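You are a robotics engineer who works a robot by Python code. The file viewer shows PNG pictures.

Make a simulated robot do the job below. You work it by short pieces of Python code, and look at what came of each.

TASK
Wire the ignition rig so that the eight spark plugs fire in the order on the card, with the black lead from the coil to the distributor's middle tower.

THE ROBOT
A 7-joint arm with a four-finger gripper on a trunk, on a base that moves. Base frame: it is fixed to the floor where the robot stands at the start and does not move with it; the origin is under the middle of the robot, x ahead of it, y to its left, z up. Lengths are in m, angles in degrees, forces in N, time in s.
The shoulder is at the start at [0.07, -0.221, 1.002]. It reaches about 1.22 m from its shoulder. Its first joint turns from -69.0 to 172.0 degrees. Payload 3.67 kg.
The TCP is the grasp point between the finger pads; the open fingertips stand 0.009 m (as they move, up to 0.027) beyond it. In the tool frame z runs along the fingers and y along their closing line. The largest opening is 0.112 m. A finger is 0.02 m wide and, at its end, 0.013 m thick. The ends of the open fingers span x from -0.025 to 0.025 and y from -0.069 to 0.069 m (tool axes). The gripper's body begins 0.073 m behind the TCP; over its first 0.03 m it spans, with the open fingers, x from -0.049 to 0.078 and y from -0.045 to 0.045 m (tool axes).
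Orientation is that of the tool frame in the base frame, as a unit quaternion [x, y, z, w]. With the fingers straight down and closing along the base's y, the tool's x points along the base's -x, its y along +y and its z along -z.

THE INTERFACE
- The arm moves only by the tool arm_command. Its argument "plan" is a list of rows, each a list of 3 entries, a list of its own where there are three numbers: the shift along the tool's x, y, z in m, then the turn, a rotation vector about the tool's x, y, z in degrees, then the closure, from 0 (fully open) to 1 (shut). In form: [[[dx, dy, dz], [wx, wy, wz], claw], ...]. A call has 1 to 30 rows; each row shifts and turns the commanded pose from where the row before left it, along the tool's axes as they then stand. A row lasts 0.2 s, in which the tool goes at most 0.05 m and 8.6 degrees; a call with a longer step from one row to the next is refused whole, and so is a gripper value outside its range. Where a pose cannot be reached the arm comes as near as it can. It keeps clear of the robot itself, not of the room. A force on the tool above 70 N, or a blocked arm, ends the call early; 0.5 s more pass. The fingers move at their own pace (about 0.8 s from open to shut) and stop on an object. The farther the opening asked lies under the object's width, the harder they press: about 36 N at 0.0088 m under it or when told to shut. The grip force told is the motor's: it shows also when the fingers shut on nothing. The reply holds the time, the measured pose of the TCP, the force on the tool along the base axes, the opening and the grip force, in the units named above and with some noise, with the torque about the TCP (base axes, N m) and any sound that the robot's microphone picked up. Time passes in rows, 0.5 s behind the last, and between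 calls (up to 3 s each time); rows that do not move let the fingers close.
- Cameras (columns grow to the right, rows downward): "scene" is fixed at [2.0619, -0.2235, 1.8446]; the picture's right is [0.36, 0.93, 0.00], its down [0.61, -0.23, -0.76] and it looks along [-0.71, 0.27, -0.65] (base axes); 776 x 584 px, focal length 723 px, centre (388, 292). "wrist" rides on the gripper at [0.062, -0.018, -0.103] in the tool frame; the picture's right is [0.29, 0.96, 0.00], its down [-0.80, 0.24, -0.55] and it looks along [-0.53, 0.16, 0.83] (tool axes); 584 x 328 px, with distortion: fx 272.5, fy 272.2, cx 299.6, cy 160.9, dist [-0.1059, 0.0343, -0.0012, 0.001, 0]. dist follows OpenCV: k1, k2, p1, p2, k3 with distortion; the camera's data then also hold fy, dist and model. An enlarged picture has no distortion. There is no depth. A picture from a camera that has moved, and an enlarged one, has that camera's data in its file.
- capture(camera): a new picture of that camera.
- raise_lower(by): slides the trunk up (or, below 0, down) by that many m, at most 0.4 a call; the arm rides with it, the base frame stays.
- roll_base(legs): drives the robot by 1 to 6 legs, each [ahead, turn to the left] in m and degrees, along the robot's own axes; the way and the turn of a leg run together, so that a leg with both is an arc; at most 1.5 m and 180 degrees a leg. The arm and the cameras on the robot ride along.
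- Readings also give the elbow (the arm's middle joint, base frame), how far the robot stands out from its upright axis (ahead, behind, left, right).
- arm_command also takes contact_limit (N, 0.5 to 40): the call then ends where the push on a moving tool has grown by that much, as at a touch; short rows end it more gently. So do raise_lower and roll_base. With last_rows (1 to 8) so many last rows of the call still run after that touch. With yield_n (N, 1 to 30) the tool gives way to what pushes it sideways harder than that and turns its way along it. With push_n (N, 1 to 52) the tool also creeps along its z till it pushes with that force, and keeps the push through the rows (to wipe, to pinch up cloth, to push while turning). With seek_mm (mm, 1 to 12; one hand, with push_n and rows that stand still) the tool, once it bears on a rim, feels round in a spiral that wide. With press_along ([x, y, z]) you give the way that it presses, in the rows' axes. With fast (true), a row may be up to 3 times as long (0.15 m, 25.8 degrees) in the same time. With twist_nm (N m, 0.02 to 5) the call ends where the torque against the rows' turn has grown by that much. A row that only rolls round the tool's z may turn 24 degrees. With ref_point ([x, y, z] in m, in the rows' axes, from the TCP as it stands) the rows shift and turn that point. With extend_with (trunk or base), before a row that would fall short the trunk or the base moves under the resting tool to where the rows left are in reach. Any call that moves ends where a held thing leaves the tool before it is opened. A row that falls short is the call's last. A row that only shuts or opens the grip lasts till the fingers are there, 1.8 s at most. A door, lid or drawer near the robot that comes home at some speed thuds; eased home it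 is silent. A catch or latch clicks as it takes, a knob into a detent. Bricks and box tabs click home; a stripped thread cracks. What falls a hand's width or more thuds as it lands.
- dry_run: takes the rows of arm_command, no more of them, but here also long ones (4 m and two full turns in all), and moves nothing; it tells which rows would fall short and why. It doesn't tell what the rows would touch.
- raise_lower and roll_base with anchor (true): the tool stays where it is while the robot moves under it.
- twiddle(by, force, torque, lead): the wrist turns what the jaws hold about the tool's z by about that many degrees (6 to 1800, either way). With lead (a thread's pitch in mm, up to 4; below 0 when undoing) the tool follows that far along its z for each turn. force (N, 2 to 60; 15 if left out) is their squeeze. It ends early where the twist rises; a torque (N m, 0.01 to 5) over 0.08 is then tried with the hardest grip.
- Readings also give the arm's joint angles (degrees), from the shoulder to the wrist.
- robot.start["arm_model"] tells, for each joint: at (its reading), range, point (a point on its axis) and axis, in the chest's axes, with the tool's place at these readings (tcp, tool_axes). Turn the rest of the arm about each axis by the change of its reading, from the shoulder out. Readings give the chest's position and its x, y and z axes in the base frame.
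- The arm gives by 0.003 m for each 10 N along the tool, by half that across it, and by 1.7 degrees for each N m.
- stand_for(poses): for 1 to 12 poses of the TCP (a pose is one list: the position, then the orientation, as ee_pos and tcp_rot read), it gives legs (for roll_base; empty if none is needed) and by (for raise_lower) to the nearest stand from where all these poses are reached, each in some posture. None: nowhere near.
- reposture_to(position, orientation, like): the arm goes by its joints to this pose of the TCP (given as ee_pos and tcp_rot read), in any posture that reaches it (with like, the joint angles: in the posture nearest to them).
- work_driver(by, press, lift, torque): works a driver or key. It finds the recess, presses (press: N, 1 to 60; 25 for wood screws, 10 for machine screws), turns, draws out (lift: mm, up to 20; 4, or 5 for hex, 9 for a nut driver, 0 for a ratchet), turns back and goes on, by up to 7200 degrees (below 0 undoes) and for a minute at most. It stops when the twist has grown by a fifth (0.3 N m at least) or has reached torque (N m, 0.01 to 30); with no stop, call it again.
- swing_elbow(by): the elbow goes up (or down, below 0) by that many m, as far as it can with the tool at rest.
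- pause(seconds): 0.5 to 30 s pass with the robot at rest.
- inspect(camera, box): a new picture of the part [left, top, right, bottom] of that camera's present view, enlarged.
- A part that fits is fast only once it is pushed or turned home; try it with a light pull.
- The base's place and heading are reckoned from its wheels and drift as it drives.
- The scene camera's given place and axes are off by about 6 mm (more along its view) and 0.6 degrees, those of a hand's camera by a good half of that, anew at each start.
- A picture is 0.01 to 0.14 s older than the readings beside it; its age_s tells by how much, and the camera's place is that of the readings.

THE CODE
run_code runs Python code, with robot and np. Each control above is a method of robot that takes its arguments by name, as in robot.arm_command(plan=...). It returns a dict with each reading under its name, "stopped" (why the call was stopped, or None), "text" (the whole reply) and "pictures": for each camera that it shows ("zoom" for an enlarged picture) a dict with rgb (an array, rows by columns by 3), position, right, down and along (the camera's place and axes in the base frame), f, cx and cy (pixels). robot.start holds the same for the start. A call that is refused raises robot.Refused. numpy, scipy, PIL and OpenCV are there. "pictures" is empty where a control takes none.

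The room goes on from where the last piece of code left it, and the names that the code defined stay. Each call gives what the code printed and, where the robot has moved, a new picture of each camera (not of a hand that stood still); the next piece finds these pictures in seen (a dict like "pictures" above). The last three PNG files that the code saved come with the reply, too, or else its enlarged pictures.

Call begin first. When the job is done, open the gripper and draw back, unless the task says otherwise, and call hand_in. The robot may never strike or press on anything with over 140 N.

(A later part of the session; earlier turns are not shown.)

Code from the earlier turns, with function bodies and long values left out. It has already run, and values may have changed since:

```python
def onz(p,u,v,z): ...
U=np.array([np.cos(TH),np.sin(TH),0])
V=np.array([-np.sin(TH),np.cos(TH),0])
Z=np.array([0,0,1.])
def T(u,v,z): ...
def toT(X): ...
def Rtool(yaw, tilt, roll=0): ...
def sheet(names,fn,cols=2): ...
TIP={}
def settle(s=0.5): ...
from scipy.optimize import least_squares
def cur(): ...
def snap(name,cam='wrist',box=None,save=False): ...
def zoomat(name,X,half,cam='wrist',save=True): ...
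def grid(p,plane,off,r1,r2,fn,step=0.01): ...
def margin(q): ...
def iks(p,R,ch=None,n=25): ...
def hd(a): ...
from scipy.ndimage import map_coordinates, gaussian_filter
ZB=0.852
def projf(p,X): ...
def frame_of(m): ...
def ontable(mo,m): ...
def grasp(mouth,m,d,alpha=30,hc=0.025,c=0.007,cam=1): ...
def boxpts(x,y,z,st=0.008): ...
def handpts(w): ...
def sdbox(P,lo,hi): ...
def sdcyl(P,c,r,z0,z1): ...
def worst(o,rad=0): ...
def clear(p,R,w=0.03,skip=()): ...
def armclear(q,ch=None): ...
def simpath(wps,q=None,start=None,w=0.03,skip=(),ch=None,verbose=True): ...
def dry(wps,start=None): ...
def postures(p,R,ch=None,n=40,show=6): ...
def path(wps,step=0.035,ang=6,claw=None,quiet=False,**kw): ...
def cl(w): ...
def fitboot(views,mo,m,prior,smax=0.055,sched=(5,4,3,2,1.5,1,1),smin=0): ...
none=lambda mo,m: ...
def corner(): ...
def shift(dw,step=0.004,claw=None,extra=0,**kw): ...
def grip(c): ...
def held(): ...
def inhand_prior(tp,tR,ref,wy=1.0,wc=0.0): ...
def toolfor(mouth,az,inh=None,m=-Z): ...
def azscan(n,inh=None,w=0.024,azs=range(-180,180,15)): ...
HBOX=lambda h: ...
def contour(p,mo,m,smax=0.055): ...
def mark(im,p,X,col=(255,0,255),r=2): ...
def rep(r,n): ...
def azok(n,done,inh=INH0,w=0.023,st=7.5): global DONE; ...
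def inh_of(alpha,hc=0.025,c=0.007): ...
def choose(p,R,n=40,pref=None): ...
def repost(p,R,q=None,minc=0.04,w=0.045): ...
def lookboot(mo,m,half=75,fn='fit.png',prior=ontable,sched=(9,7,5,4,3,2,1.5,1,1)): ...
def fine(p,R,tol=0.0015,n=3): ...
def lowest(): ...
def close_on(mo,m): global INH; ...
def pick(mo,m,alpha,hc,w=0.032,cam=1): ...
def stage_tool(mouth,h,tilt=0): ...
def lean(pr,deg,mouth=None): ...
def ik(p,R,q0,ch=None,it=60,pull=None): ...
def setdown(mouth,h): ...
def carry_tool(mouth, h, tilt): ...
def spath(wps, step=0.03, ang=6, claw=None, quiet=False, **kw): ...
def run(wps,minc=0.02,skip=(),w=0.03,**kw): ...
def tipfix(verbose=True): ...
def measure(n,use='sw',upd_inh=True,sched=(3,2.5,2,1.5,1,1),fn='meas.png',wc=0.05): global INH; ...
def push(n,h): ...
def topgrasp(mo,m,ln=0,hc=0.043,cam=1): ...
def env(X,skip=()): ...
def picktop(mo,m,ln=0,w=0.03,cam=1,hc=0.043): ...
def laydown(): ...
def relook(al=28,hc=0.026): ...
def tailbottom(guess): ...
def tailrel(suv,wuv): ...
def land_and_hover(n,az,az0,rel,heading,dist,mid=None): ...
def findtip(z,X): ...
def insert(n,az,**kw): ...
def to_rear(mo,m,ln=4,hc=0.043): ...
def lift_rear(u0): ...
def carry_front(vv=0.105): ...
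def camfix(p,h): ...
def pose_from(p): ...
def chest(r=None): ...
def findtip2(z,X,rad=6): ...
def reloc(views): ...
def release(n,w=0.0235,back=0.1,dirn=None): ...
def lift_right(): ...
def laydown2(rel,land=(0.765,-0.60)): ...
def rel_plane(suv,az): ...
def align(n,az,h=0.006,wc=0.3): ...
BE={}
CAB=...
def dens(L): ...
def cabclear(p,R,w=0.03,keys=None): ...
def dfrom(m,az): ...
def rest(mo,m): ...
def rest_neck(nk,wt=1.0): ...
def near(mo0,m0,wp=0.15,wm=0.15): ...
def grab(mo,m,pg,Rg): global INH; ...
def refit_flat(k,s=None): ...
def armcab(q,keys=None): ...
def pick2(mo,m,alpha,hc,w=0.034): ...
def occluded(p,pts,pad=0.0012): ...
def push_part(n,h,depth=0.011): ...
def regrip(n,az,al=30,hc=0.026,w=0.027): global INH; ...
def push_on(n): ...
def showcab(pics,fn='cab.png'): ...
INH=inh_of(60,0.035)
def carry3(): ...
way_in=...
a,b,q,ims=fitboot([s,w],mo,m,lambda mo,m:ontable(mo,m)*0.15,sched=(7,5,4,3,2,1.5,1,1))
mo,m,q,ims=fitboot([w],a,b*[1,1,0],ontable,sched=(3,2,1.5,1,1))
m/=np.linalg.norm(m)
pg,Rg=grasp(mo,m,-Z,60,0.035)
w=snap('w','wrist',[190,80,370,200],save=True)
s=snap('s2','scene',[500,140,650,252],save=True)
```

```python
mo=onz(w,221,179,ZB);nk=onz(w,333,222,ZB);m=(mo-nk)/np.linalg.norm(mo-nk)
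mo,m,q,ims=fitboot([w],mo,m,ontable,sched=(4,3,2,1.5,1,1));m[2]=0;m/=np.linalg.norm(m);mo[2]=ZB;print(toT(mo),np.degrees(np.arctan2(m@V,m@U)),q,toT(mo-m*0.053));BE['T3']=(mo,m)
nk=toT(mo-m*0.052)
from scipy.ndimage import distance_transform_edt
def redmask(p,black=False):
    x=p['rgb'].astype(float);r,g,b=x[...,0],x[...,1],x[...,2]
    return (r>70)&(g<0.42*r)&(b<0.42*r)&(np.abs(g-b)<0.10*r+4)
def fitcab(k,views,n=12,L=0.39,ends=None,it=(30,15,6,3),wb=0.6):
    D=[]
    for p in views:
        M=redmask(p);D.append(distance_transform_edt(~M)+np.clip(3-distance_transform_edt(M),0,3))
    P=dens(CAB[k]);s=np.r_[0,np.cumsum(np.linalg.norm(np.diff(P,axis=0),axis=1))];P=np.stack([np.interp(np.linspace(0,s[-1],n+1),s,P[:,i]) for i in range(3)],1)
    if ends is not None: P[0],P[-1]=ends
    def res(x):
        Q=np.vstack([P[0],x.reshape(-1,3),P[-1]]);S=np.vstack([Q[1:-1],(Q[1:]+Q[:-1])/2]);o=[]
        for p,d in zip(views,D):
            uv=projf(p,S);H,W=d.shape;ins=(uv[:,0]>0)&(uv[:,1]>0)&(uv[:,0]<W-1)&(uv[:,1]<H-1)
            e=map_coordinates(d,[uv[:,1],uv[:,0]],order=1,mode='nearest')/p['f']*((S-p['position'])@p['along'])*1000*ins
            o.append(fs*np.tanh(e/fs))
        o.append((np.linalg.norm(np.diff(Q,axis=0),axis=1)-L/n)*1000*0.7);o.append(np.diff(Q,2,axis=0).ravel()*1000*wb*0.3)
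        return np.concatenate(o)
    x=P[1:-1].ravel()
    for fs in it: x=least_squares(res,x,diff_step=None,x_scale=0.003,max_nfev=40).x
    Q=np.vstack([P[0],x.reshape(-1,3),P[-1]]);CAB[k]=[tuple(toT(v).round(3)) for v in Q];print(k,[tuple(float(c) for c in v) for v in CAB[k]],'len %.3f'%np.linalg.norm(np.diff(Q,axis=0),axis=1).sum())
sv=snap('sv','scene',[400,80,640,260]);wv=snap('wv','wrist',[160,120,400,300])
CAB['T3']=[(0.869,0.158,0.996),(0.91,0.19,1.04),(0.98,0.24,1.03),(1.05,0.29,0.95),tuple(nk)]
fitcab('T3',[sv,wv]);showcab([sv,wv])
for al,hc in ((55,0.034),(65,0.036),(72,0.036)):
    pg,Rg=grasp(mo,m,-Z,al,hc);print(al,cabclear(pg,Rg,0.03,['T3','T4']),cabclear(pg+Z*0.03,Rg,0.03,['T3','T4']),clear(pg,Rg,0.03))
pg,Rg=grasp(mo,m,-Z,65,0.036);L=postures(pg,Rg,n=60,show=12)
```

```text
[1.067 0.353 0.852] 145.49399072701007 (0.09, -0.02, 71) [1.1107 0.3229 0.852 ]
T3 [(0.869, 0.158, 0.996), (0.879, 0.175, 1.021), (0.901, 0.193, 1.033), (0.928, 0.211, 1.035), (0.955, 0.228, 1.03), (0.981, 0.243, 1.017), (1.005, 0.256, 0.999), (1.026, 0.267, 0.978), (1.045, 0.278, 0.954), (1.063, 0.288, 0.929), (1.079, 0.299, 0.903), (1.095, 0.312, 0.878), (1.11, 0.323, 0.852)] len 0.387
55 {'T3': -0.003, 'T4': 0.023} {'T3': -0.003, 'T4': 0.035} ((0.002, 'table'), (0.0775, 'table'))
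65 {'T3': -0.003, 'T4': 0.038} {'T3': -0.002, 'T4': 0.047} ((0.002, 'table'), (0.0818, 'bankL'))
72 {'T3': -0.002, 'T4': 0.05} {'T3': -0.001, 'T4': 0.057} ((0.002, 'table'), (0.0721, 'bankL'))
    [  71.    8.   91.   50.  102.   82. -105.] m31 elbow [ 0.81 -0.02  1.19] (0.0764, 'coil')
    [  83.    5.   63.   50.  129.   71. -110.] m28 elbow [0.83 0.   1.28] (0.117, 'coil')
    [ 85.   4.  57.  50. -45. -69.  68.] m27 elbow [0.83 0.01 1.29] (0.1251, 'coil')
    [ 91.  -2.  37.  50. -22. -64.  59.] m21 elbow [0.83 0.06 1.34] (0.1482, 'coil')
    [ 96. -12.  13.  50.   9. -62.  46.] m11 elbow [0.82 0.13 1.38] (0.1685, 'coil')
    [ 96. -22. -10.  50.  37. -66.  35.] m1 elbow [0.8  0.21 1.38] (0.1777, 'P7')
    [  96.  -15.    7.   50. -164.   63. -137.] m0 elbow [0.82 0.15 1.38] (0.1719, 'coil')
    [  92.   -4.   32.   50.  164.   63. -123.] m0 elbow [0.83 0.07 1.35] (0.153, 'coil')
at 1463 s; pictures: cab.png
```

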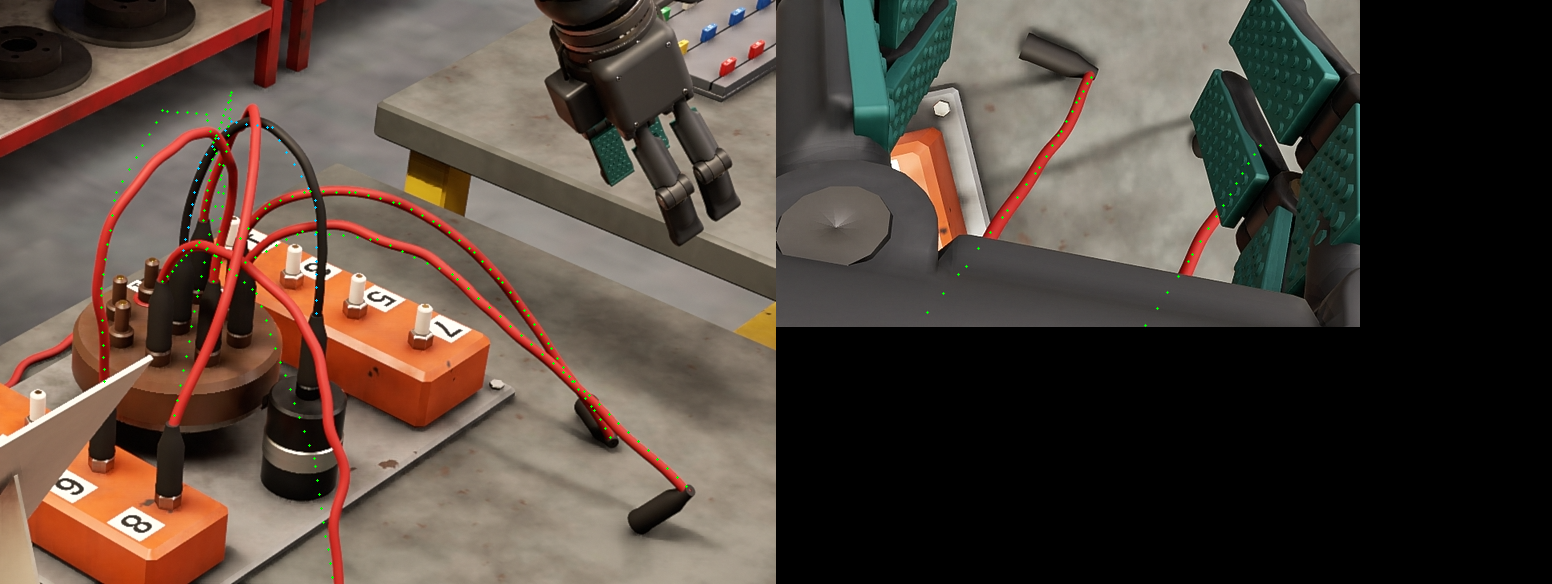

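```python
pg,Rg=topgrasp(mo,m,0,0.032,-1);print(cabclear(pg,Rg,0.03,['T3','T4']),cabclear(pg+Z*0.03,Rg,0.03,['T3','T4']),cabclear(pg+Z*0.08,Rg,0.03,['T3','T4']),clear(pg,Rg,0.03))
wps=[way_in[2],way_in[1],way_in[0],(pg+Z*0.22,Rg)]
r=run(wps,step=0.025,ang=5,w=0.08)
r=run([(pg+Z*0.07,Rg)],step=0.015,w=0.04,claw=cl(0.04),contact_limit=4)
mo,m=lookboot(mo,m)
```

```text
{'T3': 0.005, 'T4': 0.067} {'T3': 0.007, 'T4': 0.081} {'T3': 0.019, 'T4': 0.091} ((0.004, 'table'), (0.0466, 'bankL'))
sim True [111.   4.  50.  76. -56. -61. -89.] (0.1493, 'P7')
every row is in reach
t 1472.6 T [1.072  0.3497 1.0893] F [-0.2, 0.4, -0.2] op 0.0796 gf 0.0 q [111.4, 3.9, 49.0, 76.3, -55.5, -60.7, -89.2] stop None []
   err mm [-1.   0.3  1.3] elbow [0.81 0.01 1.53] lean [0.0004, -0.0003]
sim True [101.   1.  44.  71. -60. -53. -88.] (0.0402, 'bankL')
every row is in reach
t 1479.3 T [1.0742 0.3484 0.9392] F [0.1, -0.9, -0.5] op 0.04 gf 0.1 q [100.7, 1.1, 45.0, 71.3, -60.2, -53.4, -88.1] stop None []
   err mm [1.5 0.1 1.2] elbow [0.83 0.03 1.43] lean [0.0003, -0.0001]
boot [1.0665 0.3531 0.8521] heading 145.3 mz -0.00 (0.13, -0.09, 68) moved mm [-0.5139  0.109   0.0646]
at 1480 s; pictures: scene, wrist, fit.png
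```

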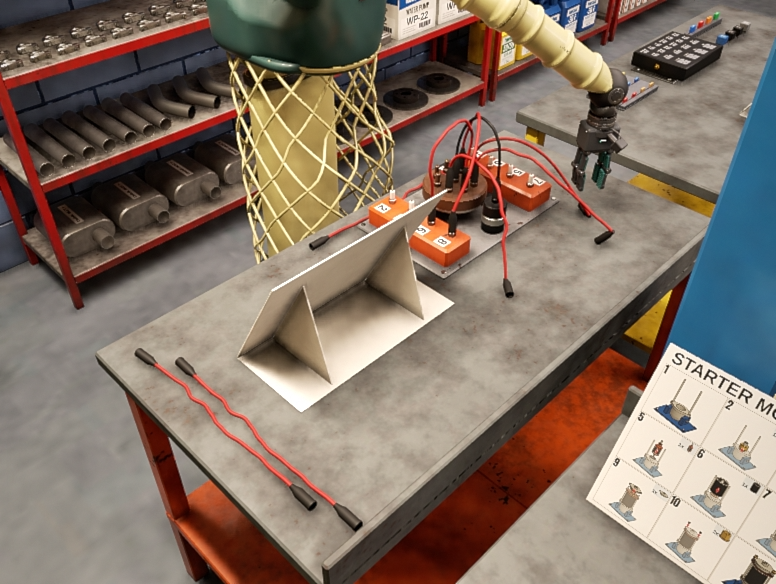

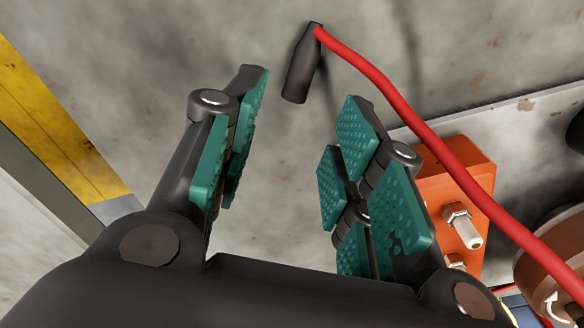

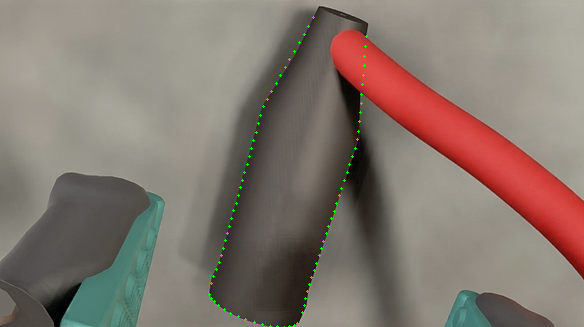

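```python
m[2]=0;m/=np.linalg.norm(m);mo[2]=ZB
ok=picktop(mo,m,0,0.03,cam=-1,hc=0.031);print(ok,INH)
```

```text
pre err [ 0.9661 -0.2761 -0.6303]
touch z 0.8476 [-0.09, -0.03, 1.03] off [-2.0755  1.4347  0.6232]
grip 0.018 36.1 [-0.09, 0.37, 0.35]
INH (array([-0.0053,  0.    ,  0.0147]), array([-1.    ,  0.    ,  0.0008]))
True (array([-0.0053,  0.    ,  0.0147]), array([-1.    ,  0.    ,  0.0008]))
at 1490 s; pictures: scene, wrist
```

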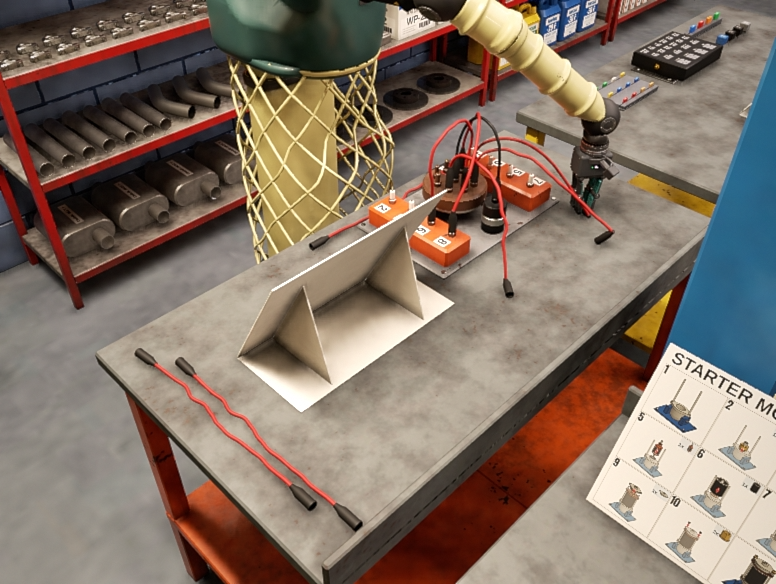

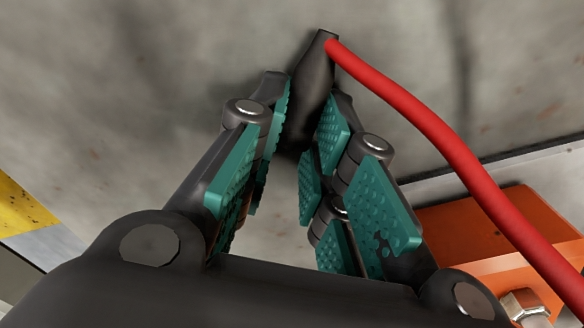

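```python
def vtool(neck,h):
    # tool vertical (top grasp, camera on the neck side), neck at the given point, mouth heading h
    R=Rtool(h,0);return neck+hd(h)*0.052-R@INH[0],R
p,R=cur();nk0=held()[0]-held()[1]*0.052;print(toT(nk0),np.round(Rtool(145.3,0)-R,2))
wps=[(p+Z*0.02,R),vtool(T(1.128,0.33,0.875),100),vtool(T(1.137,0.332,0.875),60),vtool(T(1.137,0.332,0.866),33)]
r=run(wps,minc=0.003,w=0.02,step=0.008,ang=4,contact_limit=4)
r=shift(-Z*0.018,step=0.0015,contact_limit=3);settle();print(toT(held()[0]),r['text'][:200])
shift(Z*0.001);grip(cl(0.03));settle(1);shift(Z*0.05,step=0.008);settle(1)
w=snap('w','wrist',[200,0,400,130],save=True);s=snap('s2','scene',[520,140,670,252],save=True)
```

```text
[1.1083 0.3221 0.852 ] [[ 0.    0.01  0.  ]
 [ 0.01 -0.   -0.  ]
 [ 0.    0.   -0.  ]]
sim True [ 92. -11.  31.  41. -38. -57.   3.] (0.0167, 'table')
every row is in reach
t 1499.7 T [1.177  0.358  0.8813] F [-0.4, -0.5, -0.9] op 0.018 gf 35.9 q [93.1, -10.8, 30.4, 41.9, -36.1, -57.5, 2.3] stop None []
   err mm [0.5 0.8 0.5] elbow [0.82 0.13 1.34] lean [0.0003, 0.0001]
[1.1815 0.3611 0.8521] t: 1502.5
ee_pos: [0.925, 0.8088, 0.8674]
tcp_rot: [-0.482, 0.876, 0.0, -0.001]
ft_force: [-0.6, 0.2, 1.0]
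wrist_torque: [-0.04, 0.01, -0.03]
opening: 0.018
grip_force: 35.7
joint angles: [91.6, -11.1
at 1508 s; pictures: scene, wrist, w.png, s2.png
```

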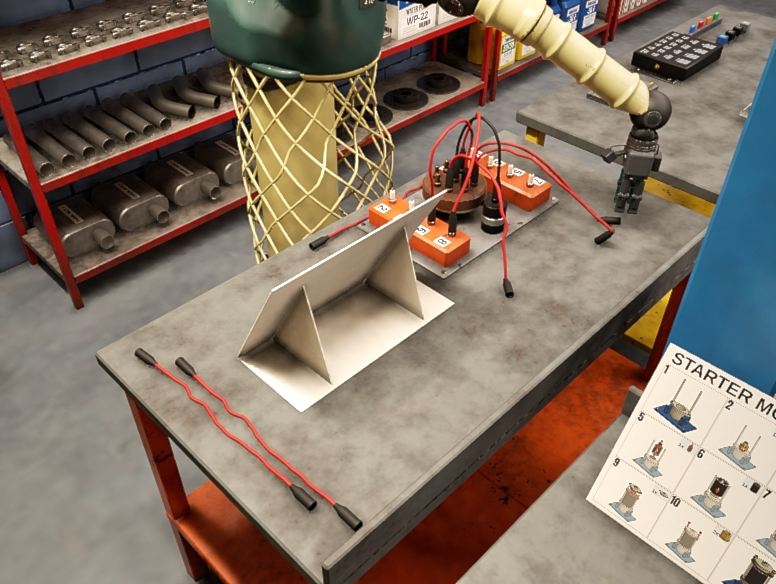

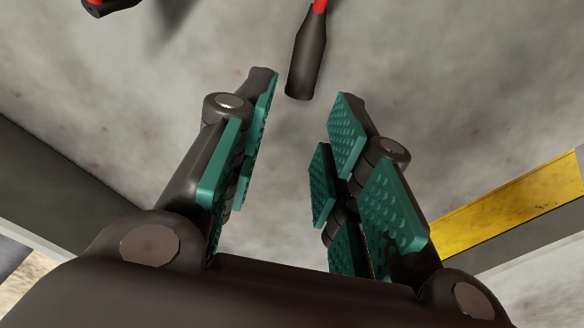

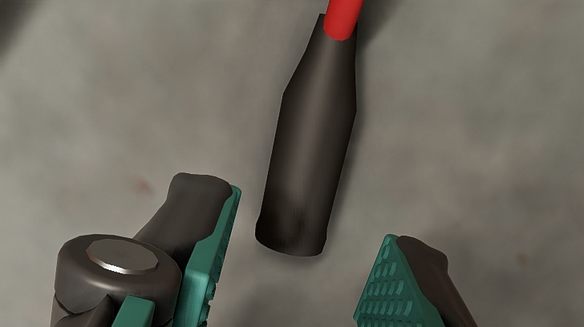

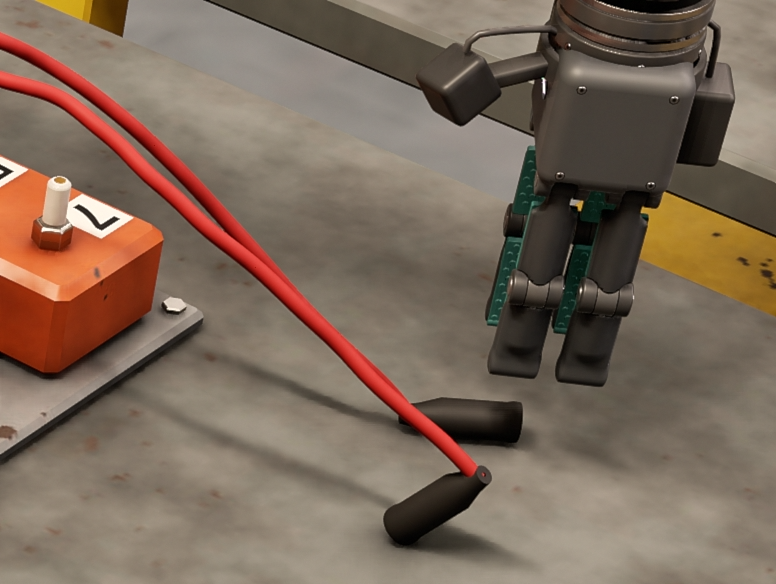

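```python
mo=T(1.1815,0.361,ZB);m=hd(33)
mo,m,q,ims=fitboot([w],mo,m,ontable,sched=(6,4,3,2,1.5,1,1));m[2]=0;m/=np.linalg.norm(m);mo[2]=ZB;print(toT(mo),np.degrees(np.arctan2(m@V,m@U)),q);BE['T3']=(mo,m)
nk=toT(mo-m*0.052)
CAB['T3']=[(0.869,0.158,0.996),(0.91,0.19,1.025),(0.98,0.232,1.0),(1.06,0.285,0.925),tuple(nk)]
sv=snap('sv','scene',[400,80,640,260]);fitcab('T3',[sv,w]);showcab([sv,w])
for al,hc in ((35,0.028),(42,0.03),(48,0.032),(55,0.034),(60,0.035)):
    pg,Rg=grasp(mo,m,-Z,al,hc);print(al,cabclear(pg,Rg,0.03,['T3','T4']),clear(pg,Rg,0.03))
print(chest()[0])
```

```text
[1.1731 0.3582 0.852 ] 37.54897841081743 (0.09, -0.02, 86)
T3 [(0.869, 0.158, 0.996), (0.897, 0.171, 1.008), (0.925, 0.183, 1.019), (0.955, 0.191, 1.02), (0.985, 0.202, 1.017), (1.012, 0.213, 1.004), (1.036, 0.224, 0.985), (1.056, 0.238, 0.965), (1.075, 0.254, 0.943), (1.091, 0.271, 0.921), (1.106, 0.289, 0.898), (1.119, 0.308, 0.875), (1.132, 0.326, 0.852)] len 0.388
35 {'T3': -0.026, 'T4': 0.008} ((0.002, 'table'), (0.0295, 'P7'))
42 {'T3': -0.008, 'T4': 0.01} ((0.002, 'table'), (0.0429, 'bankL'))
48 {'T3': -0.002, 'T4': 0.015} ((0.002, 'table'), (0.055, 'bankL'))
55 {'T3': -0.001, 'T4': 0.028} ((0.002, 'table'), (0.0684, 'bankL'))
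60 {'T3': 0.007, 'T4': 0.034} ((0.002, 'table'), (0.077, 'bankL'))
[0.1301 0.3006 1.3414]
at 1508 s; pictures: cab.png
```

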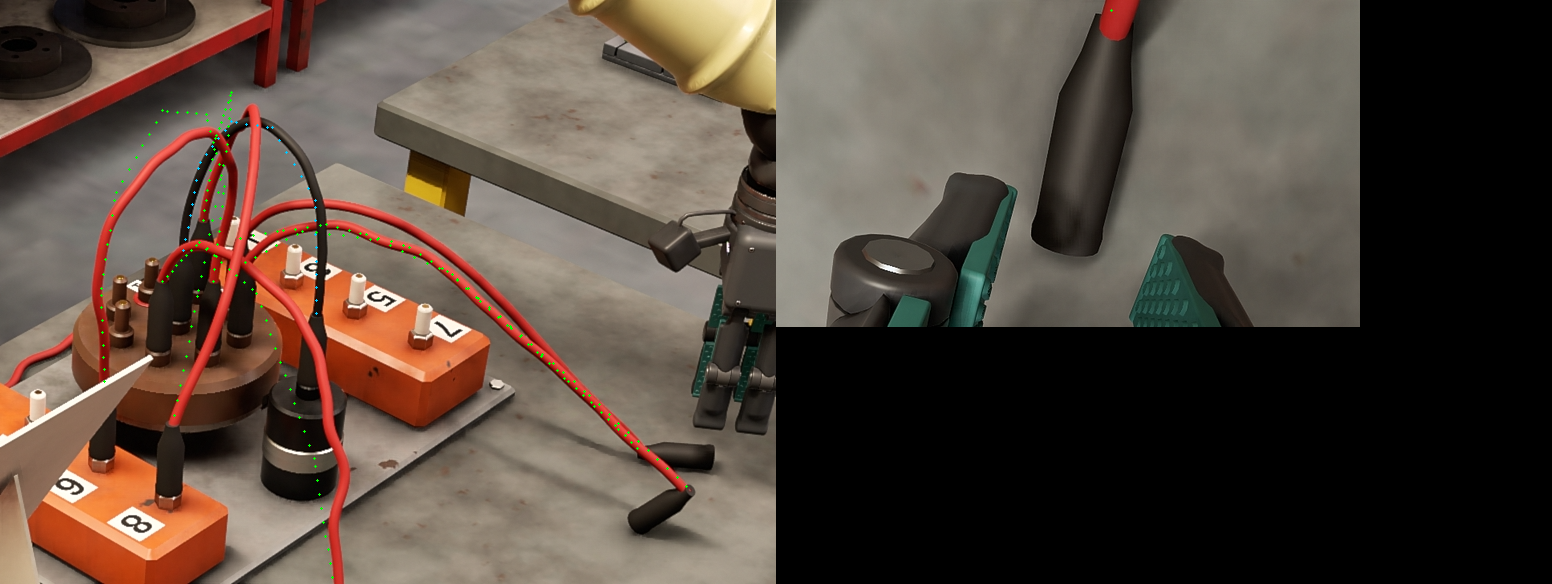

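```python
CAB['T3']=[(0.869,0.158,0.996),(0.90,0.18,1.025),(0.94,0.205,1.025),(0.99,0.237,0.995),(1.06,0.28,0.925),tuple(nk)]
pg,Rg=grasp(mo,m,-Z,55,0.034);INHp=inh_of(55,0.034);print(cabclear(pg,Rg,0.03,['T3','T4']))
p,R=cur();INH=INHp
way_in=[(p+Z*0.1,R),(T(1.12,0.28,1.18),Rtool(90,0)),carry_tool(T(1.13,0.24,1.2),-30,15),carry_tool(T(1.16,0.3,1.16),0,-5),(pg+Z*0.17+m*0.02,Rg)]
ok,q,out=simpath(way_in+[(pg,Rg)],w=0.034);print(armcab(q))
way_out=[(pg+Z*0.06,Rg),carry_tool(T(1.14,0.33,1.02),25,0),carry_tool(T(1.11,0.29,1.13),0,0),carry_tool(T(1.07,0.22,1.21),-25,10),carry_tool(T(1.0,0.1,1.26),-50,30),carry_tool(T(0.92,0.0,1.26),-75,35),carry_tool(T(0.86,-0.08,1.18),-100,55),carry_tool(T(0.845,-0.07,1.07),-108,75),toolfor(TIP['P4']+Z*0.04,70)]
if dry(way_in+[(pg,Rg)]+way_out):
    r=spath(way_in,step=0.025,ang=5,claw=cl(0.05))
    mo,m=lookboot(mo,m)
```

```text
{'T3': 0.007, 'T4': 0.028}
 -> [1.1765 0.3586 1.0161] ok [105.  -9.  32.  50. -33. -61.   4.] [(0.0853, 'table'), (0.1743, 'rim'), (0.2477, 'coil')]
 -> [1.12 0.28 1.18] ok [120.   6.  43.  72. -44. -65. -46.] [(0.1752, 'bankL'), (0.2398, 'P7'), (0.3134, 'coil')]
 -> [1.1141 0.2492 1.2303] ok [127.   8.  44.  84. -66. -61. -89.] [(0.2389, 'coil'), (0.3071, 'coil'), (0.4073, 'card')]
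 -> [1.1324 0.3    1.1822] ok [128.   3.  37.  94. -98. -38. -83.] [(0.2517, 'coil'), (0.274, 'coil'), (0.3485, 'T3')]
 -> [1.1687 0.3548 1.0465] ok [ 111.    7.   42.   81.  -83.  -21. -140.] [(0.172, 'table'), (0.1965, 'P7'), (0.2436, 'coil')]
 -> [1.1529 0.3426 0.8765] ok [ 100.    3.   34.   77. -109.  -13. -114.] [(0.002, 'table'), (0.0684, 'bankL'), (0.0981, 'P7')]
{'T4': 0.043, 'T5': 0.076, 'C': 0.053, 'T3': 0.05, 'T6': 0.138, 'T2': 0.071}
every row is in reach
t 1519.8 T [1.1675 0.3558 1.0474] F [-0.7, -0.2, -0.2] op 0.0501 gf 0.1 q [110.8, 7.4, 42.4, 81.3, -84.1, -21.7, -139.5] stop None []
   err mm [-1.5  0.4  0.9] elbow [ 0.81 -0.03  1.5 ] lean [0.0003, 0.0]
boot [1.1702 0.3582 0.852 ] heading 37.7 mz -0.00 (0.13, -0.06, 80) moved mm [-2.9154  0.0562  0.018 ]
at 1521 s; pictures: scene, wrist, fit.png
```

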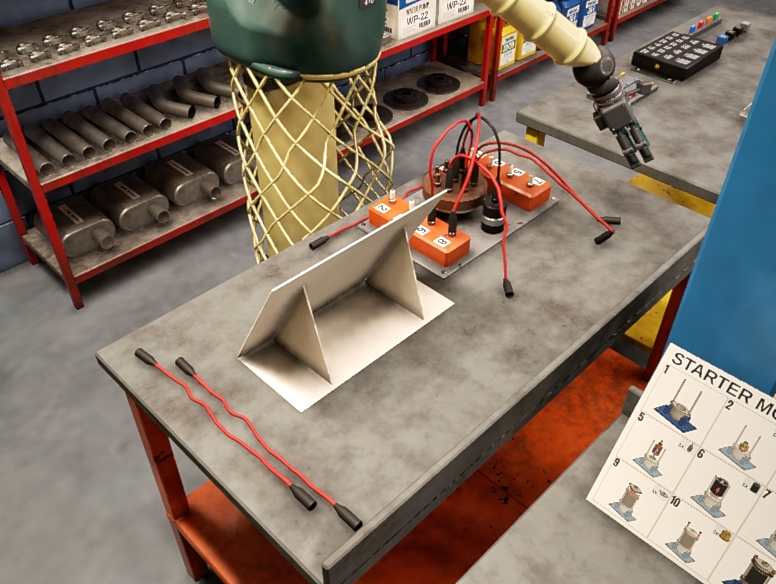

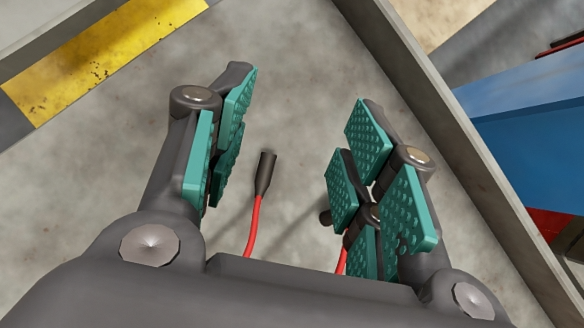

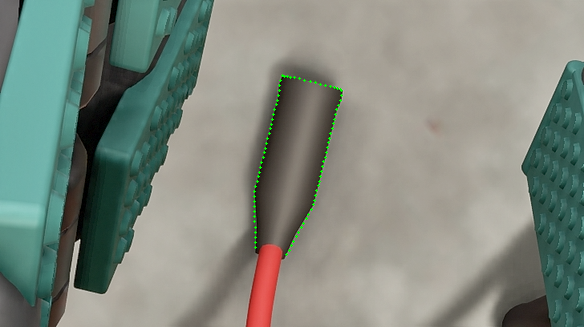

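```python
m[2]=0;m/=np.linalg.norm(m);mo[2]=ZB
pg,Rg=grasp(mo,m,-Z,55,0.034)
r=run([(pg+Z*0.08+m*0.01,Rg),(pg+Z*0.025,Rg)],minc=0.01,w=0.036,claw=cl(0.034),step=0.01,contact_limit=4)
mo2,m2=lookboot(mo,m)
if np.linalg.norm(mo2-mo)<0.006 and m2@m>0.98:
    m2[2]=0;m2/=np.linalg.norm(m2);mo2[2]=ZB;mo,m=mo2,m2
    ok=pick2(mo,m,55,0.034);print(ok)
```

```text
sim True [ 103.    3.   34.   79. -107.  -13. -116.] (0.027, 'table')
every row is in reach
t 1527.9 T [1.1502 0.3427 0.9019] F [-0.4, 0.0, -0.5] op 0.034 gf 0.1 q [101.7, 4.9, 36.5, 78.9, -107.1, -14.6, -118.3] stop None []
   err mm [0.2 0.2 0.4] elbow [ 0.83 -0.01  1.42] lean [0.0002, 0.0]
boot [1.1713 0.3589 0.852 ] heading 37.7 mz 0.00 (0.09, -0.05, 74) moved mm [1.0376 0.636  0.0235]
pre err [-0.3083 -1.0788  0.9844]
boot moved [ 1.8197 -1.6482  0.0416] deg 0.1 (0.07, -0.03, 85)
touch z 0.8469 [0.45, -0.22, 1.03] off [-0.571  -1.0756  1.8904]
grip 0.0184 36.0 [-0.02, 0.07, 0.06]
INH (array([0.0064, 0.    , 0.037 ]), array([0.8215, 0.    , 0.5702]))
True
at 1541 s; pictures: scene, wrist, fit.png
```

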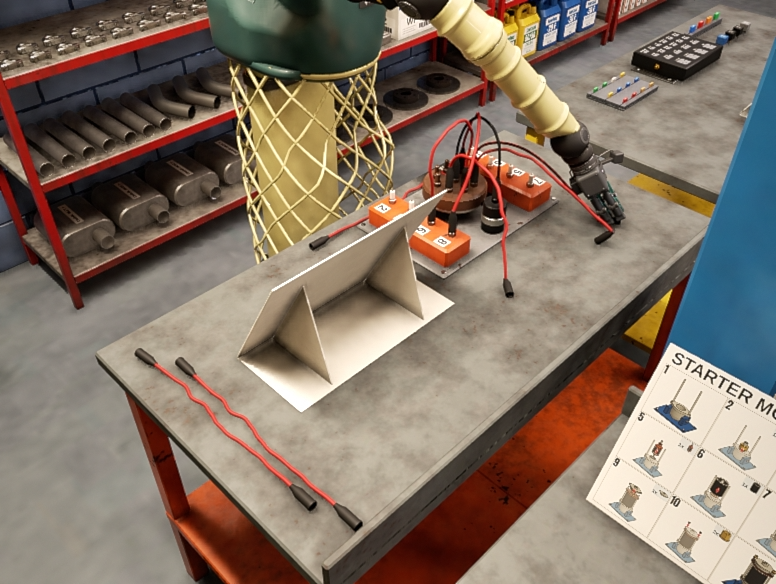

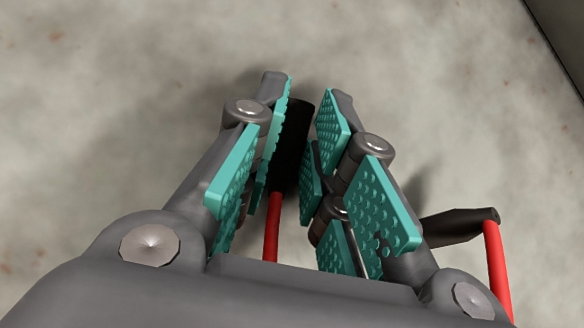

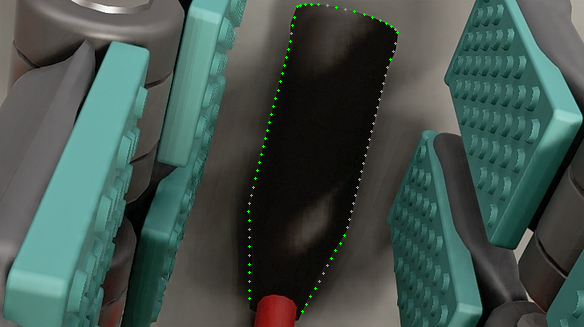

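```python
p,R=cur()
way_out=[(p+Z*0.05-m*0.005,R),carry_tool(T(1.15,0.335,1.02),28,0),carry_tool(T(1.125,0.29,1.14),5,0),carry_tool(T(1.08,0.21,1.23),-20,10),carry_tool(T(1.0,0.1,1.28),-50,30)]
for pp,RR in way_out: print(round(np.linalg.norm(pp+RR@(INH[0]-0.052*INH[1])-T(0.869,0.158,0.996)),3),end=' ')
r=run(way_out,minc=0.0,w=0.02,step=0.012,ang=3,contact_limit=5)
settle(1);s=snap('s2','scene',[380,10,680,235],save=True);w=snap('w','wrist',[200,60,400,260],save=True)
```

```text
0.32 0.281 0.281 0.301 0.327 sim True [139.  27.  43.  99. -53. -70. -80.] (0.0541, 'table')
every row is in reach
t 1566.1 T [0.9926 0.1086 1.3155] F [0.2, 0.3, 0.2] op 0.0184 gf 35.8 q [139.0, 26.8, 43.4, 99.9, -53.3, -70.2, -79.4] stop None []
   err mm [-1.7  0.6 -0.9] elbow [ 0.66 -0.2   1.68] lean [0.0003, -0.0004]
at 1567 s; pictures: scene, wrist, s2.png, w.png
```

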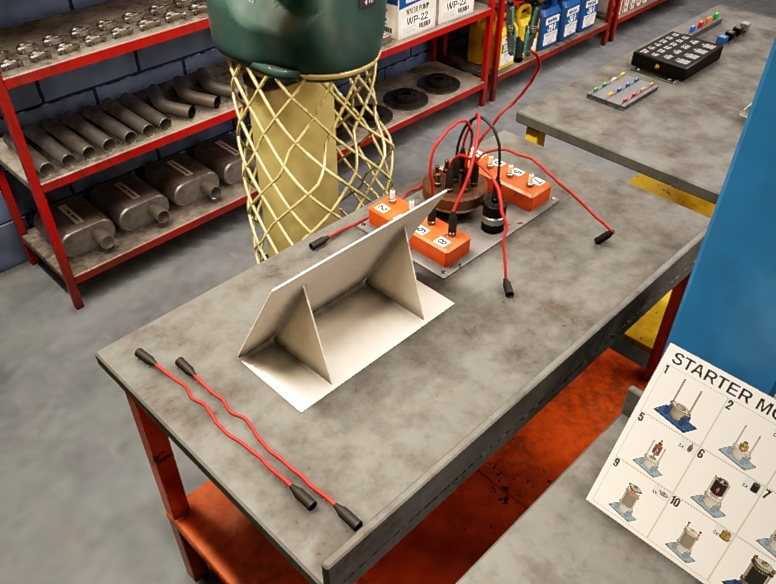

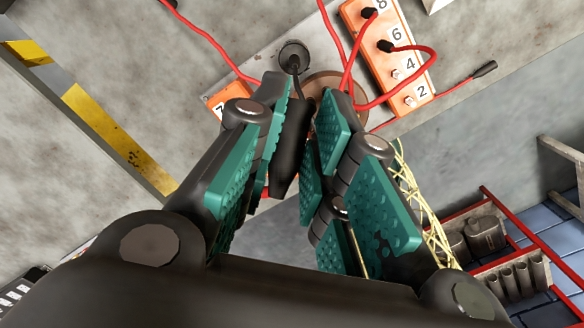

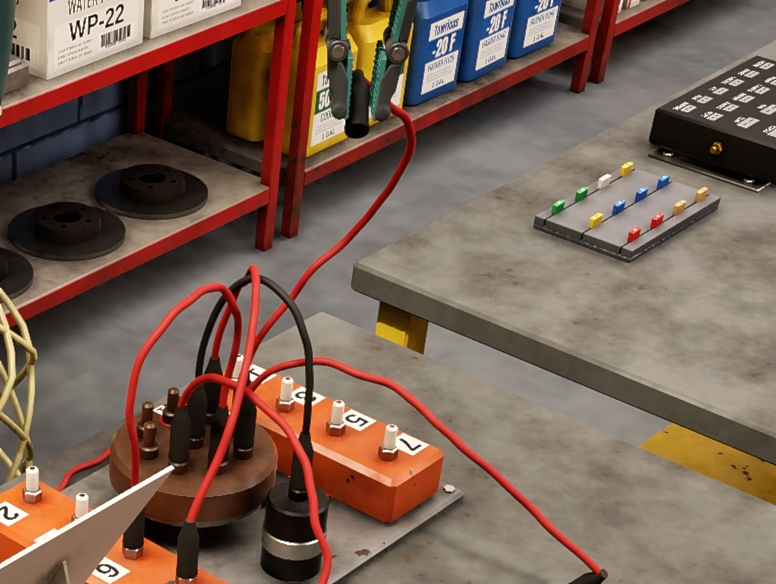

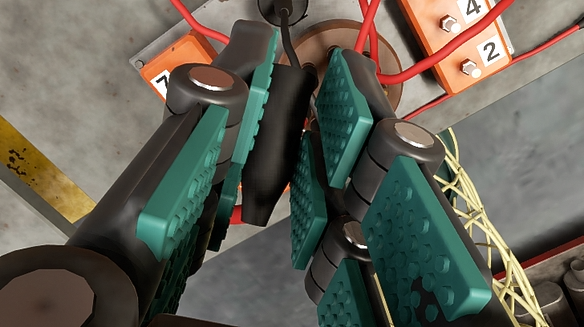

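```python
sv=snap('sv','scene',[390,90,570,225]);wv=snap('wv','wrist',[290,0,490,140])
CAB['T5']=[(0.894,0.097,0.996),(0.895,0.10,1.07),(0.89,0.06,1.125),(0.885,0.01,1.13),(0.89,-0.04,1.09),(0.90,-0.05,1.03),(0.906,-0.03,0.971)]
fitcab('T5',[sv,wv]);fitcab('T2',[sv,wv]);fitcab('T6',[sv,wv]);showcab([sv,wv])
for az in (50,60,70,80):
  for h in (0.06,0.02,-0.02):
    pp,RR=toolfor(TIP['P4']+Z*h,az);print(az,h,cabclear(pp,RR,0.02,['T5','T2']),clear(pp,RR,0.02,('P4',)))
```

```text
T5 [(0.894, 0.097, 0.996), (0.913, 0.075, 1.018), (0.921, 0.069, 1.052), (0.921, 0.068, 1.087), (0.914, 0.066, 1.119), (0.916, 0.045, 1.141), (0.916, 0.013, 1.14), (0.914, -0.016, 1.125), (0.911, -0.037, 1.1), (0.91, -0.046, 1.069), (0.91, -0.044, 1.036), (0.909, -0.038, 1.003), (0.906, -0.03, 0.971)] len 0.400
T2 [(0.833, 0.158, 0.996), (0.841, 0.156, 1.029), (0.855, 0.155, 1.059), (0.875, 0.151, 1.085), (0.89, 0.131, 1.106), (0.901, 0.102, 1.115), (0.915, 0.073, 1.11), (0.93, 0.059, 1.087), (0.942, 0.05, 1.059), (0.952, 0.036, 1.034), (0.96, 0.017, 1.011), (0.965, -0.006, 0.991), (0.968, -0.03, 0.972)] len 0.383
T6 [(0.868, 0.072, 0.996), (0.885, 0.067, 1.024), (0.908, 0.062, 1.045), (0.938, 0.055, 1.055), (0.97, 0.049, 1.053), (1.0, 0.044, 1.042), (1.026, 0.039, 1.022), (1.046, 0.032, 0.997), (1.063, 0.023, 0.97), (1.077, 0.014, 0.941), (1.089, 0.005, 0.912), (1.101, -0.004, 0.882), (1.113, -0.013, 0.852)] len 0.395
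50 0.06 {'T5': 0.042, 'T2': 0.11} ((0.0585, 'P2'), (0.1211, 'bankR'))
50 0.02 {'T5': 0.04, 'T2': 0.102} ((0.0267, 'P2'), (0.0886, 'bankR'))
50 -0.02 {'T5': 0.043, 'T2': 0.102} ((0.0059, 'bankR'), (0.0584, 'bankR'))
60 0.06 {'T5': 0.04, 'T2': 0.107} ((0.0573, 'P6'), (0.1264, 'P2'))
60 0.02 {'T5': 0.038, 'T2': 0.099} ((0.0288, 'P2'), (0.0953, 'P2'))
60 -0.02 {'T5': 0.04, 'T2': 0.1} ((0.0059, 'bankR'), (0.0595, 'bankR'))
70 0.06 {'T5': 0.04, 'T2': 0.104} ((0.053, 'P6'), (0.1268, 'card'))
70 0.02 {'T5': 0.037, 'T2': 0.098} ((0.0322, 'P2'), (0.1018, 'bankR'))
70 -0.02 {'T5': 0.039, 'T2': 0.099} ((0.0059, 'bankR'), (0.064, 'bankR'))
80 0.06 {'T5': 0.039, 'T2': 0.102} ((0.0485, 'P6'), (0.1026, 'card'))
80 0.02 {'T5': 0.037, 'T2': 0.097} ((0.036, 'P6'), (0.0824, 'card'))
80 -0.02 {'T5': 0.038, 'T2': 0.099} ((0.0059, 'bankR'), (0.0621, 'card'))
at 1567 s; pictures: cab.png
```

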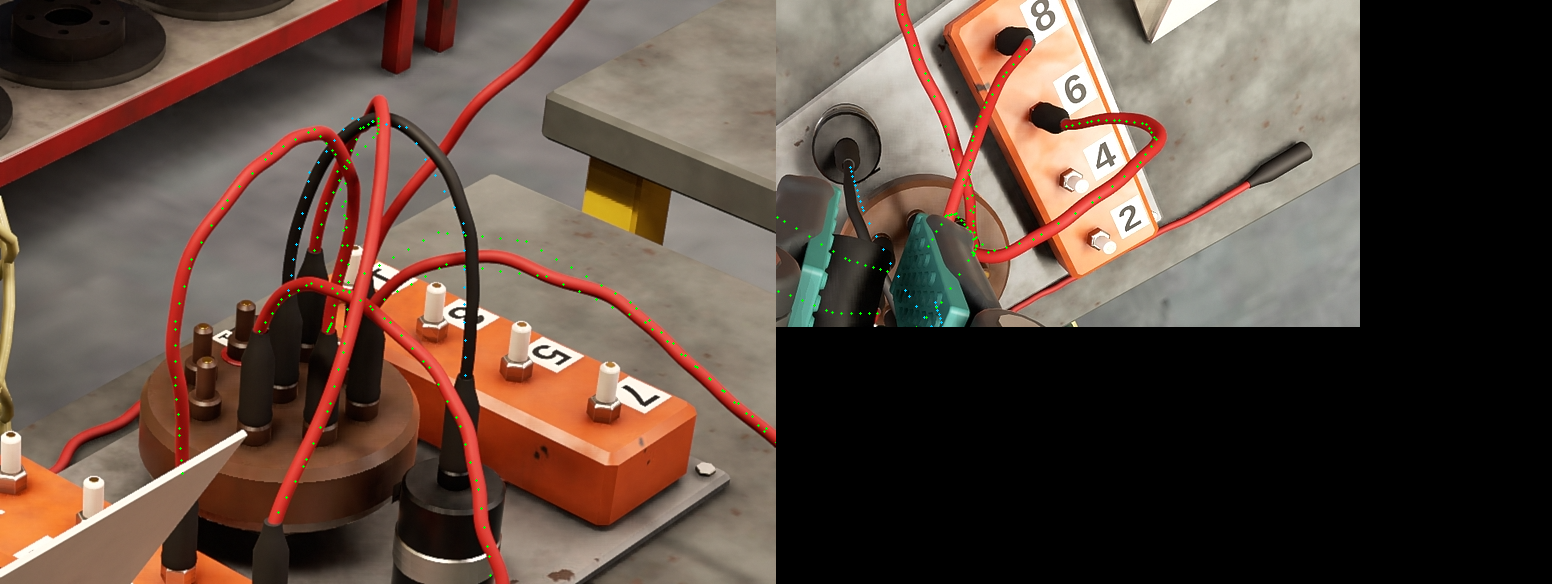

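```python
W2=[carry_tool(T(0.92,0.02,1.29),-75,30),carry_tool(T(0.865,-0.07,1.22),-100,45),carry_tool(T(0.85,-0.08,1.10),-110,65),toolfor(TIP['P4']+Z*0.05,68)]
r=run(W2,minc=0.02,w=0.02,step=0.012,ang=3,contact_limit=5)
settle(1);s=snap('s2','scene',[340,60,640,285],save=True);w=snap('w','wrist',[200,20,420,240],save=True)
```

```text
sim True [118.  80.  33. 123. -40. -20. -74.] (0.0483, 'P4')
every row is in reach
t 1588.6 T [ 0.8348 -0.0541  1.0154] F [1.0, -0.1, -0.3] op 0.0184 gf 35.8 q [118.6, 79.4, 32.1, 123.3, -39.2, -20.3, -75.4] stop None []
   err mm [ 0.3  1.  -0. ] elbow [ 0.44 -0.5   1.37] lean [0.0004, -0.0007]
at 1590 s; pictures: scene, wrist, s2.png, w.png
```

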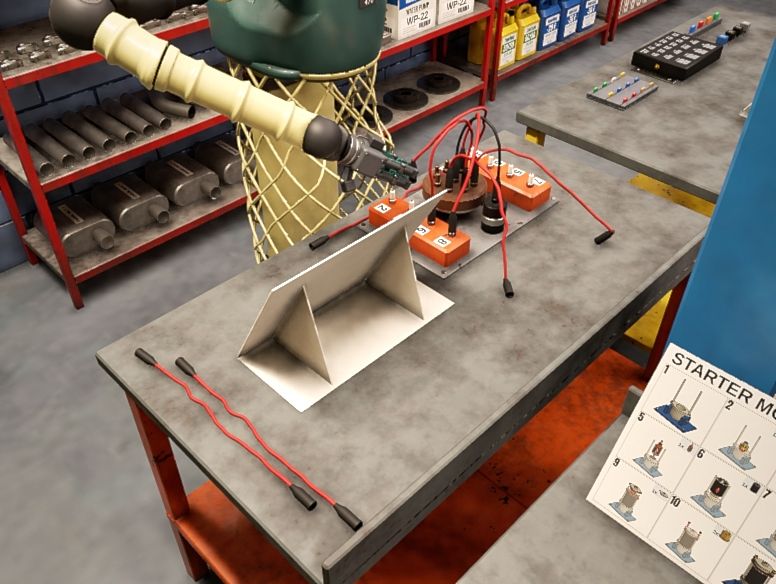

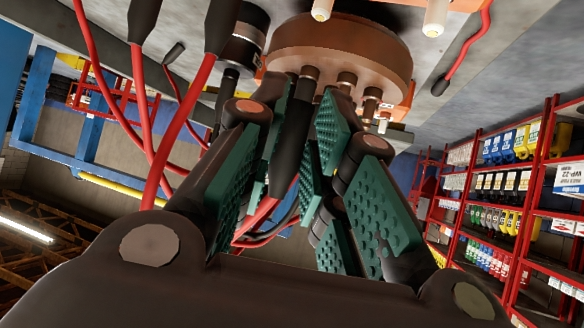

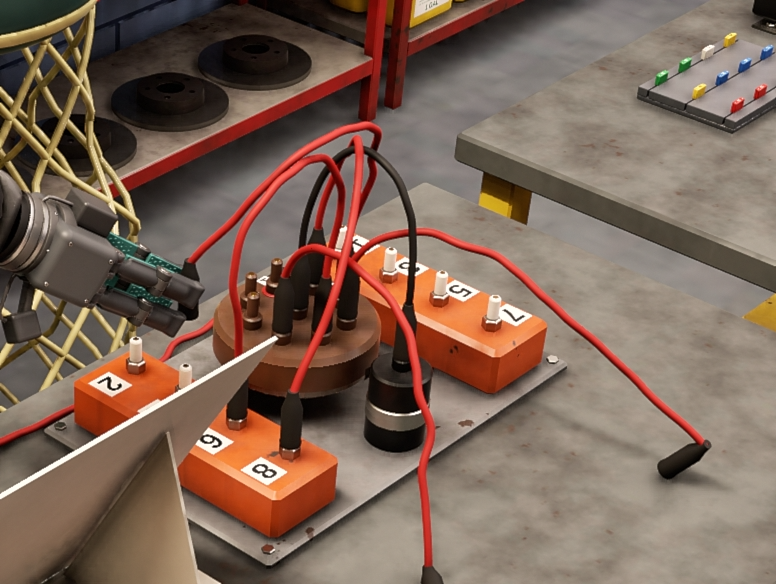

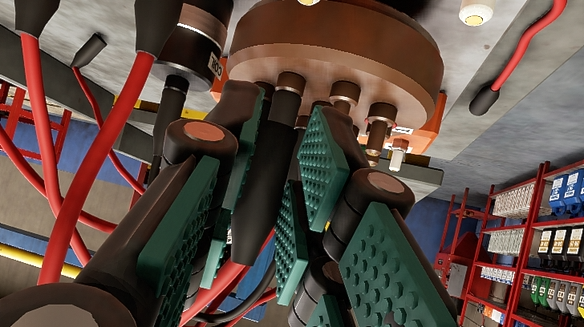

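```python
r=spath([toolfor(TIP['P4']+Z*0.02,68)],step=0.006,ang=3,contact_limit=5);settle(1)
a,b=measure('P4',sched=(5,4,3,2.5,2,1.5,1,1))
```

```text
t 1592.1 T [ 0.8355 -0.0546  0.9854] F [-0.3, 0.5, 0.4] op 0.0184 gf 36.5 q [111.2, 78.2, 36.0, 121.6, -33.8, -18.3, -82.1] stop None []
   err mm [ 1.2  0.9 -0. ] elbow [ 0.46 -0.5   1.36] lean [0.0006, -0.0006]
tipfix ['P2', 'P4'] dx [0.47 2.53 1.07] res 0.18
inhand [ 7.9  0.1 35.2] alpha 55.9 by 0.005 (0.12, 0.06, 59)
mouth-tip (u,v,z) mm [ 0.6  0.8 20.9] axis [-0.011 -0.002 -1.   ]
at 1594 s; pictures: scene, wrist, meas.png
```

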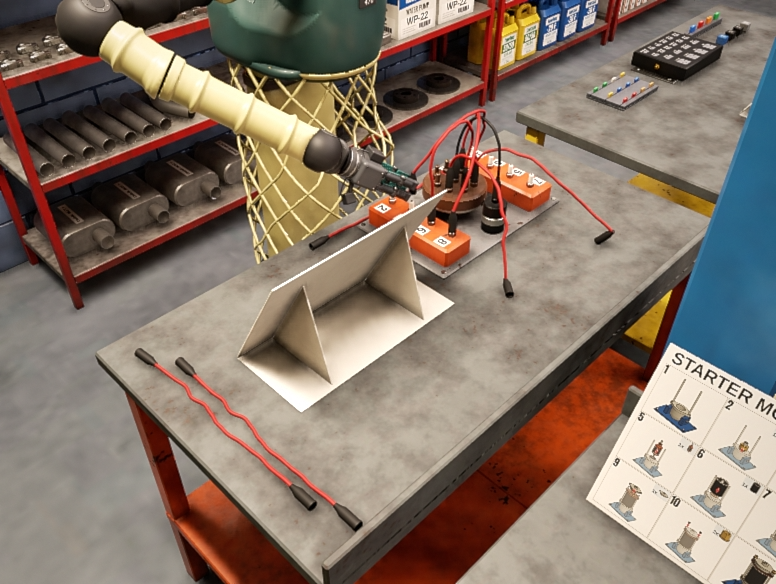

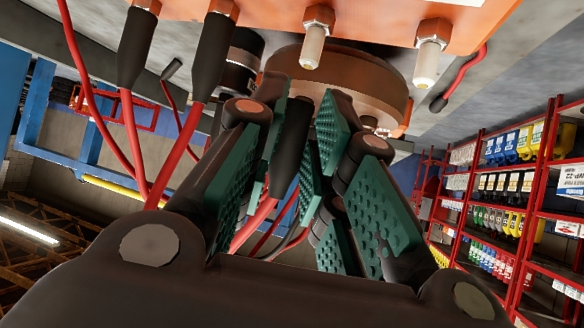

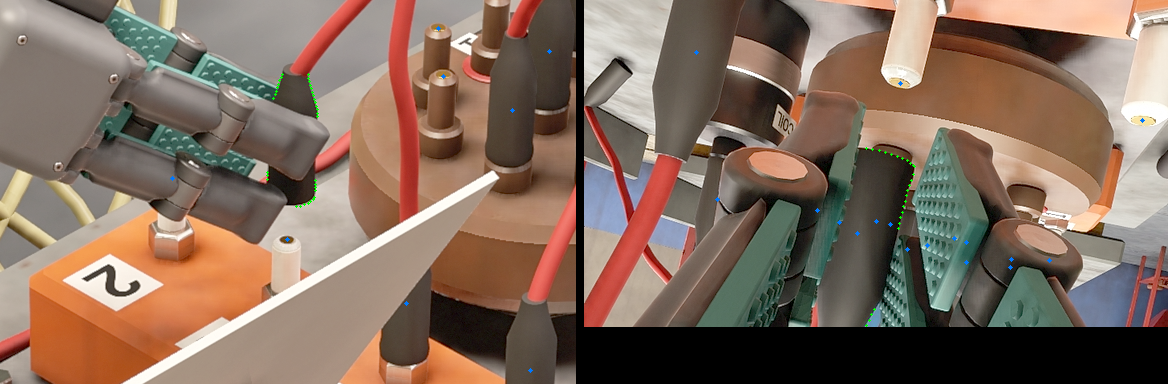

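```python
print(clear(*toolfor(TIP['P4']-Z*0.024,68),0.0185,('P4',)))
ok=insert('P4',68,w=0.03,back=0.08)
```

```text
((0.0017, 'bankR'), (0.0572, 'bankR'))
tipfix ['P2'] dx [1.69 0.78 2.14] res 0.10
inhand [ 7.8  0.2 35.6] alpha 56.8 by 0.005 (0.12, 0.01, 61)
mouth-tip (u,v,z) mm [ 0.1 -1.6  7.2] axis [-0.005 -0.014 -1.   ]
tipfix ['P2'] dx [0.67 0.52 1.81] res 0.07
inhand [ 7.3  0.3 36.8] alpha 55.6 by 0.006 (0.09, 0.01, 66)
mouth-tip (u,v,z) mm [ 0.8 -0.2  6.9] axis [ 0.003  0.004 -1.   ]
mouth-tip [-0.3 -2.9 -4.5] F [ 1.2 -0.9  1.3] op 0.0184 ["stopped in row 12: the force on the tool changed by as much as was asked; the commanded pose now lies on the row's line, as far along as the tool got"]
mouth-tip [-1.1 -3.  -5.6] F [ 1.7 -4.   8. ] op 0.0184 []
mouth-tip [-0.4 -2.3 -9.3] F [ 3.  -3.1  2.7] op 0.0184 []
mouth-tip [  0.2  -3.2 -11.6] F [ 1.3 -2.   4.4] op 0.0184 []
mouth-tip [  0.1  -3.5 -13.5] F [-0.3 -1.2  2.9] op 0.0184 []
mouth-tip [ -0.1  -3.2 -15.2] F [-0.4 -2.   2.9] op 0.0184 []
mouth-tip [ -0.7  -2.9 -16.3] F [-0.1 -2.   5.2] op 0.0184 []
mouth-tip [  0.4  -3.1 -18.6] F [ 0.2 -1.9  9. ] op 0.0184 []
mouth-tip [  0.3  -2.5 -18.8] F [-2.1 -0.5 11.2] op 0.0184 []
mouth-tip [ -1.   -2.7 -21.5] F [-0.5  0.3  9.7] op 0.0184 []
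mouth-tip [  0.4  -4.5 -24. ] F [0.3 1.  9.7] op 0.0184 ['heard: snap']
pull test mouth-tip [ -0.9  -3.6 -22.3] F [-2.5 -0.7 -5.3] op 0.0184 []
mouth-tip [  1.3  -2.8 -23.4] F [ 1.  -0.9  0.8] op 0.0184 []
mouth-tip [ -9.4 -30.4  -3.9] F [-0.3  0.6  0.1] op 0.0304 []
INSERTED P4
at 1629 s; pictures: scene, wrist, meas.png, s.png, s2.png
```

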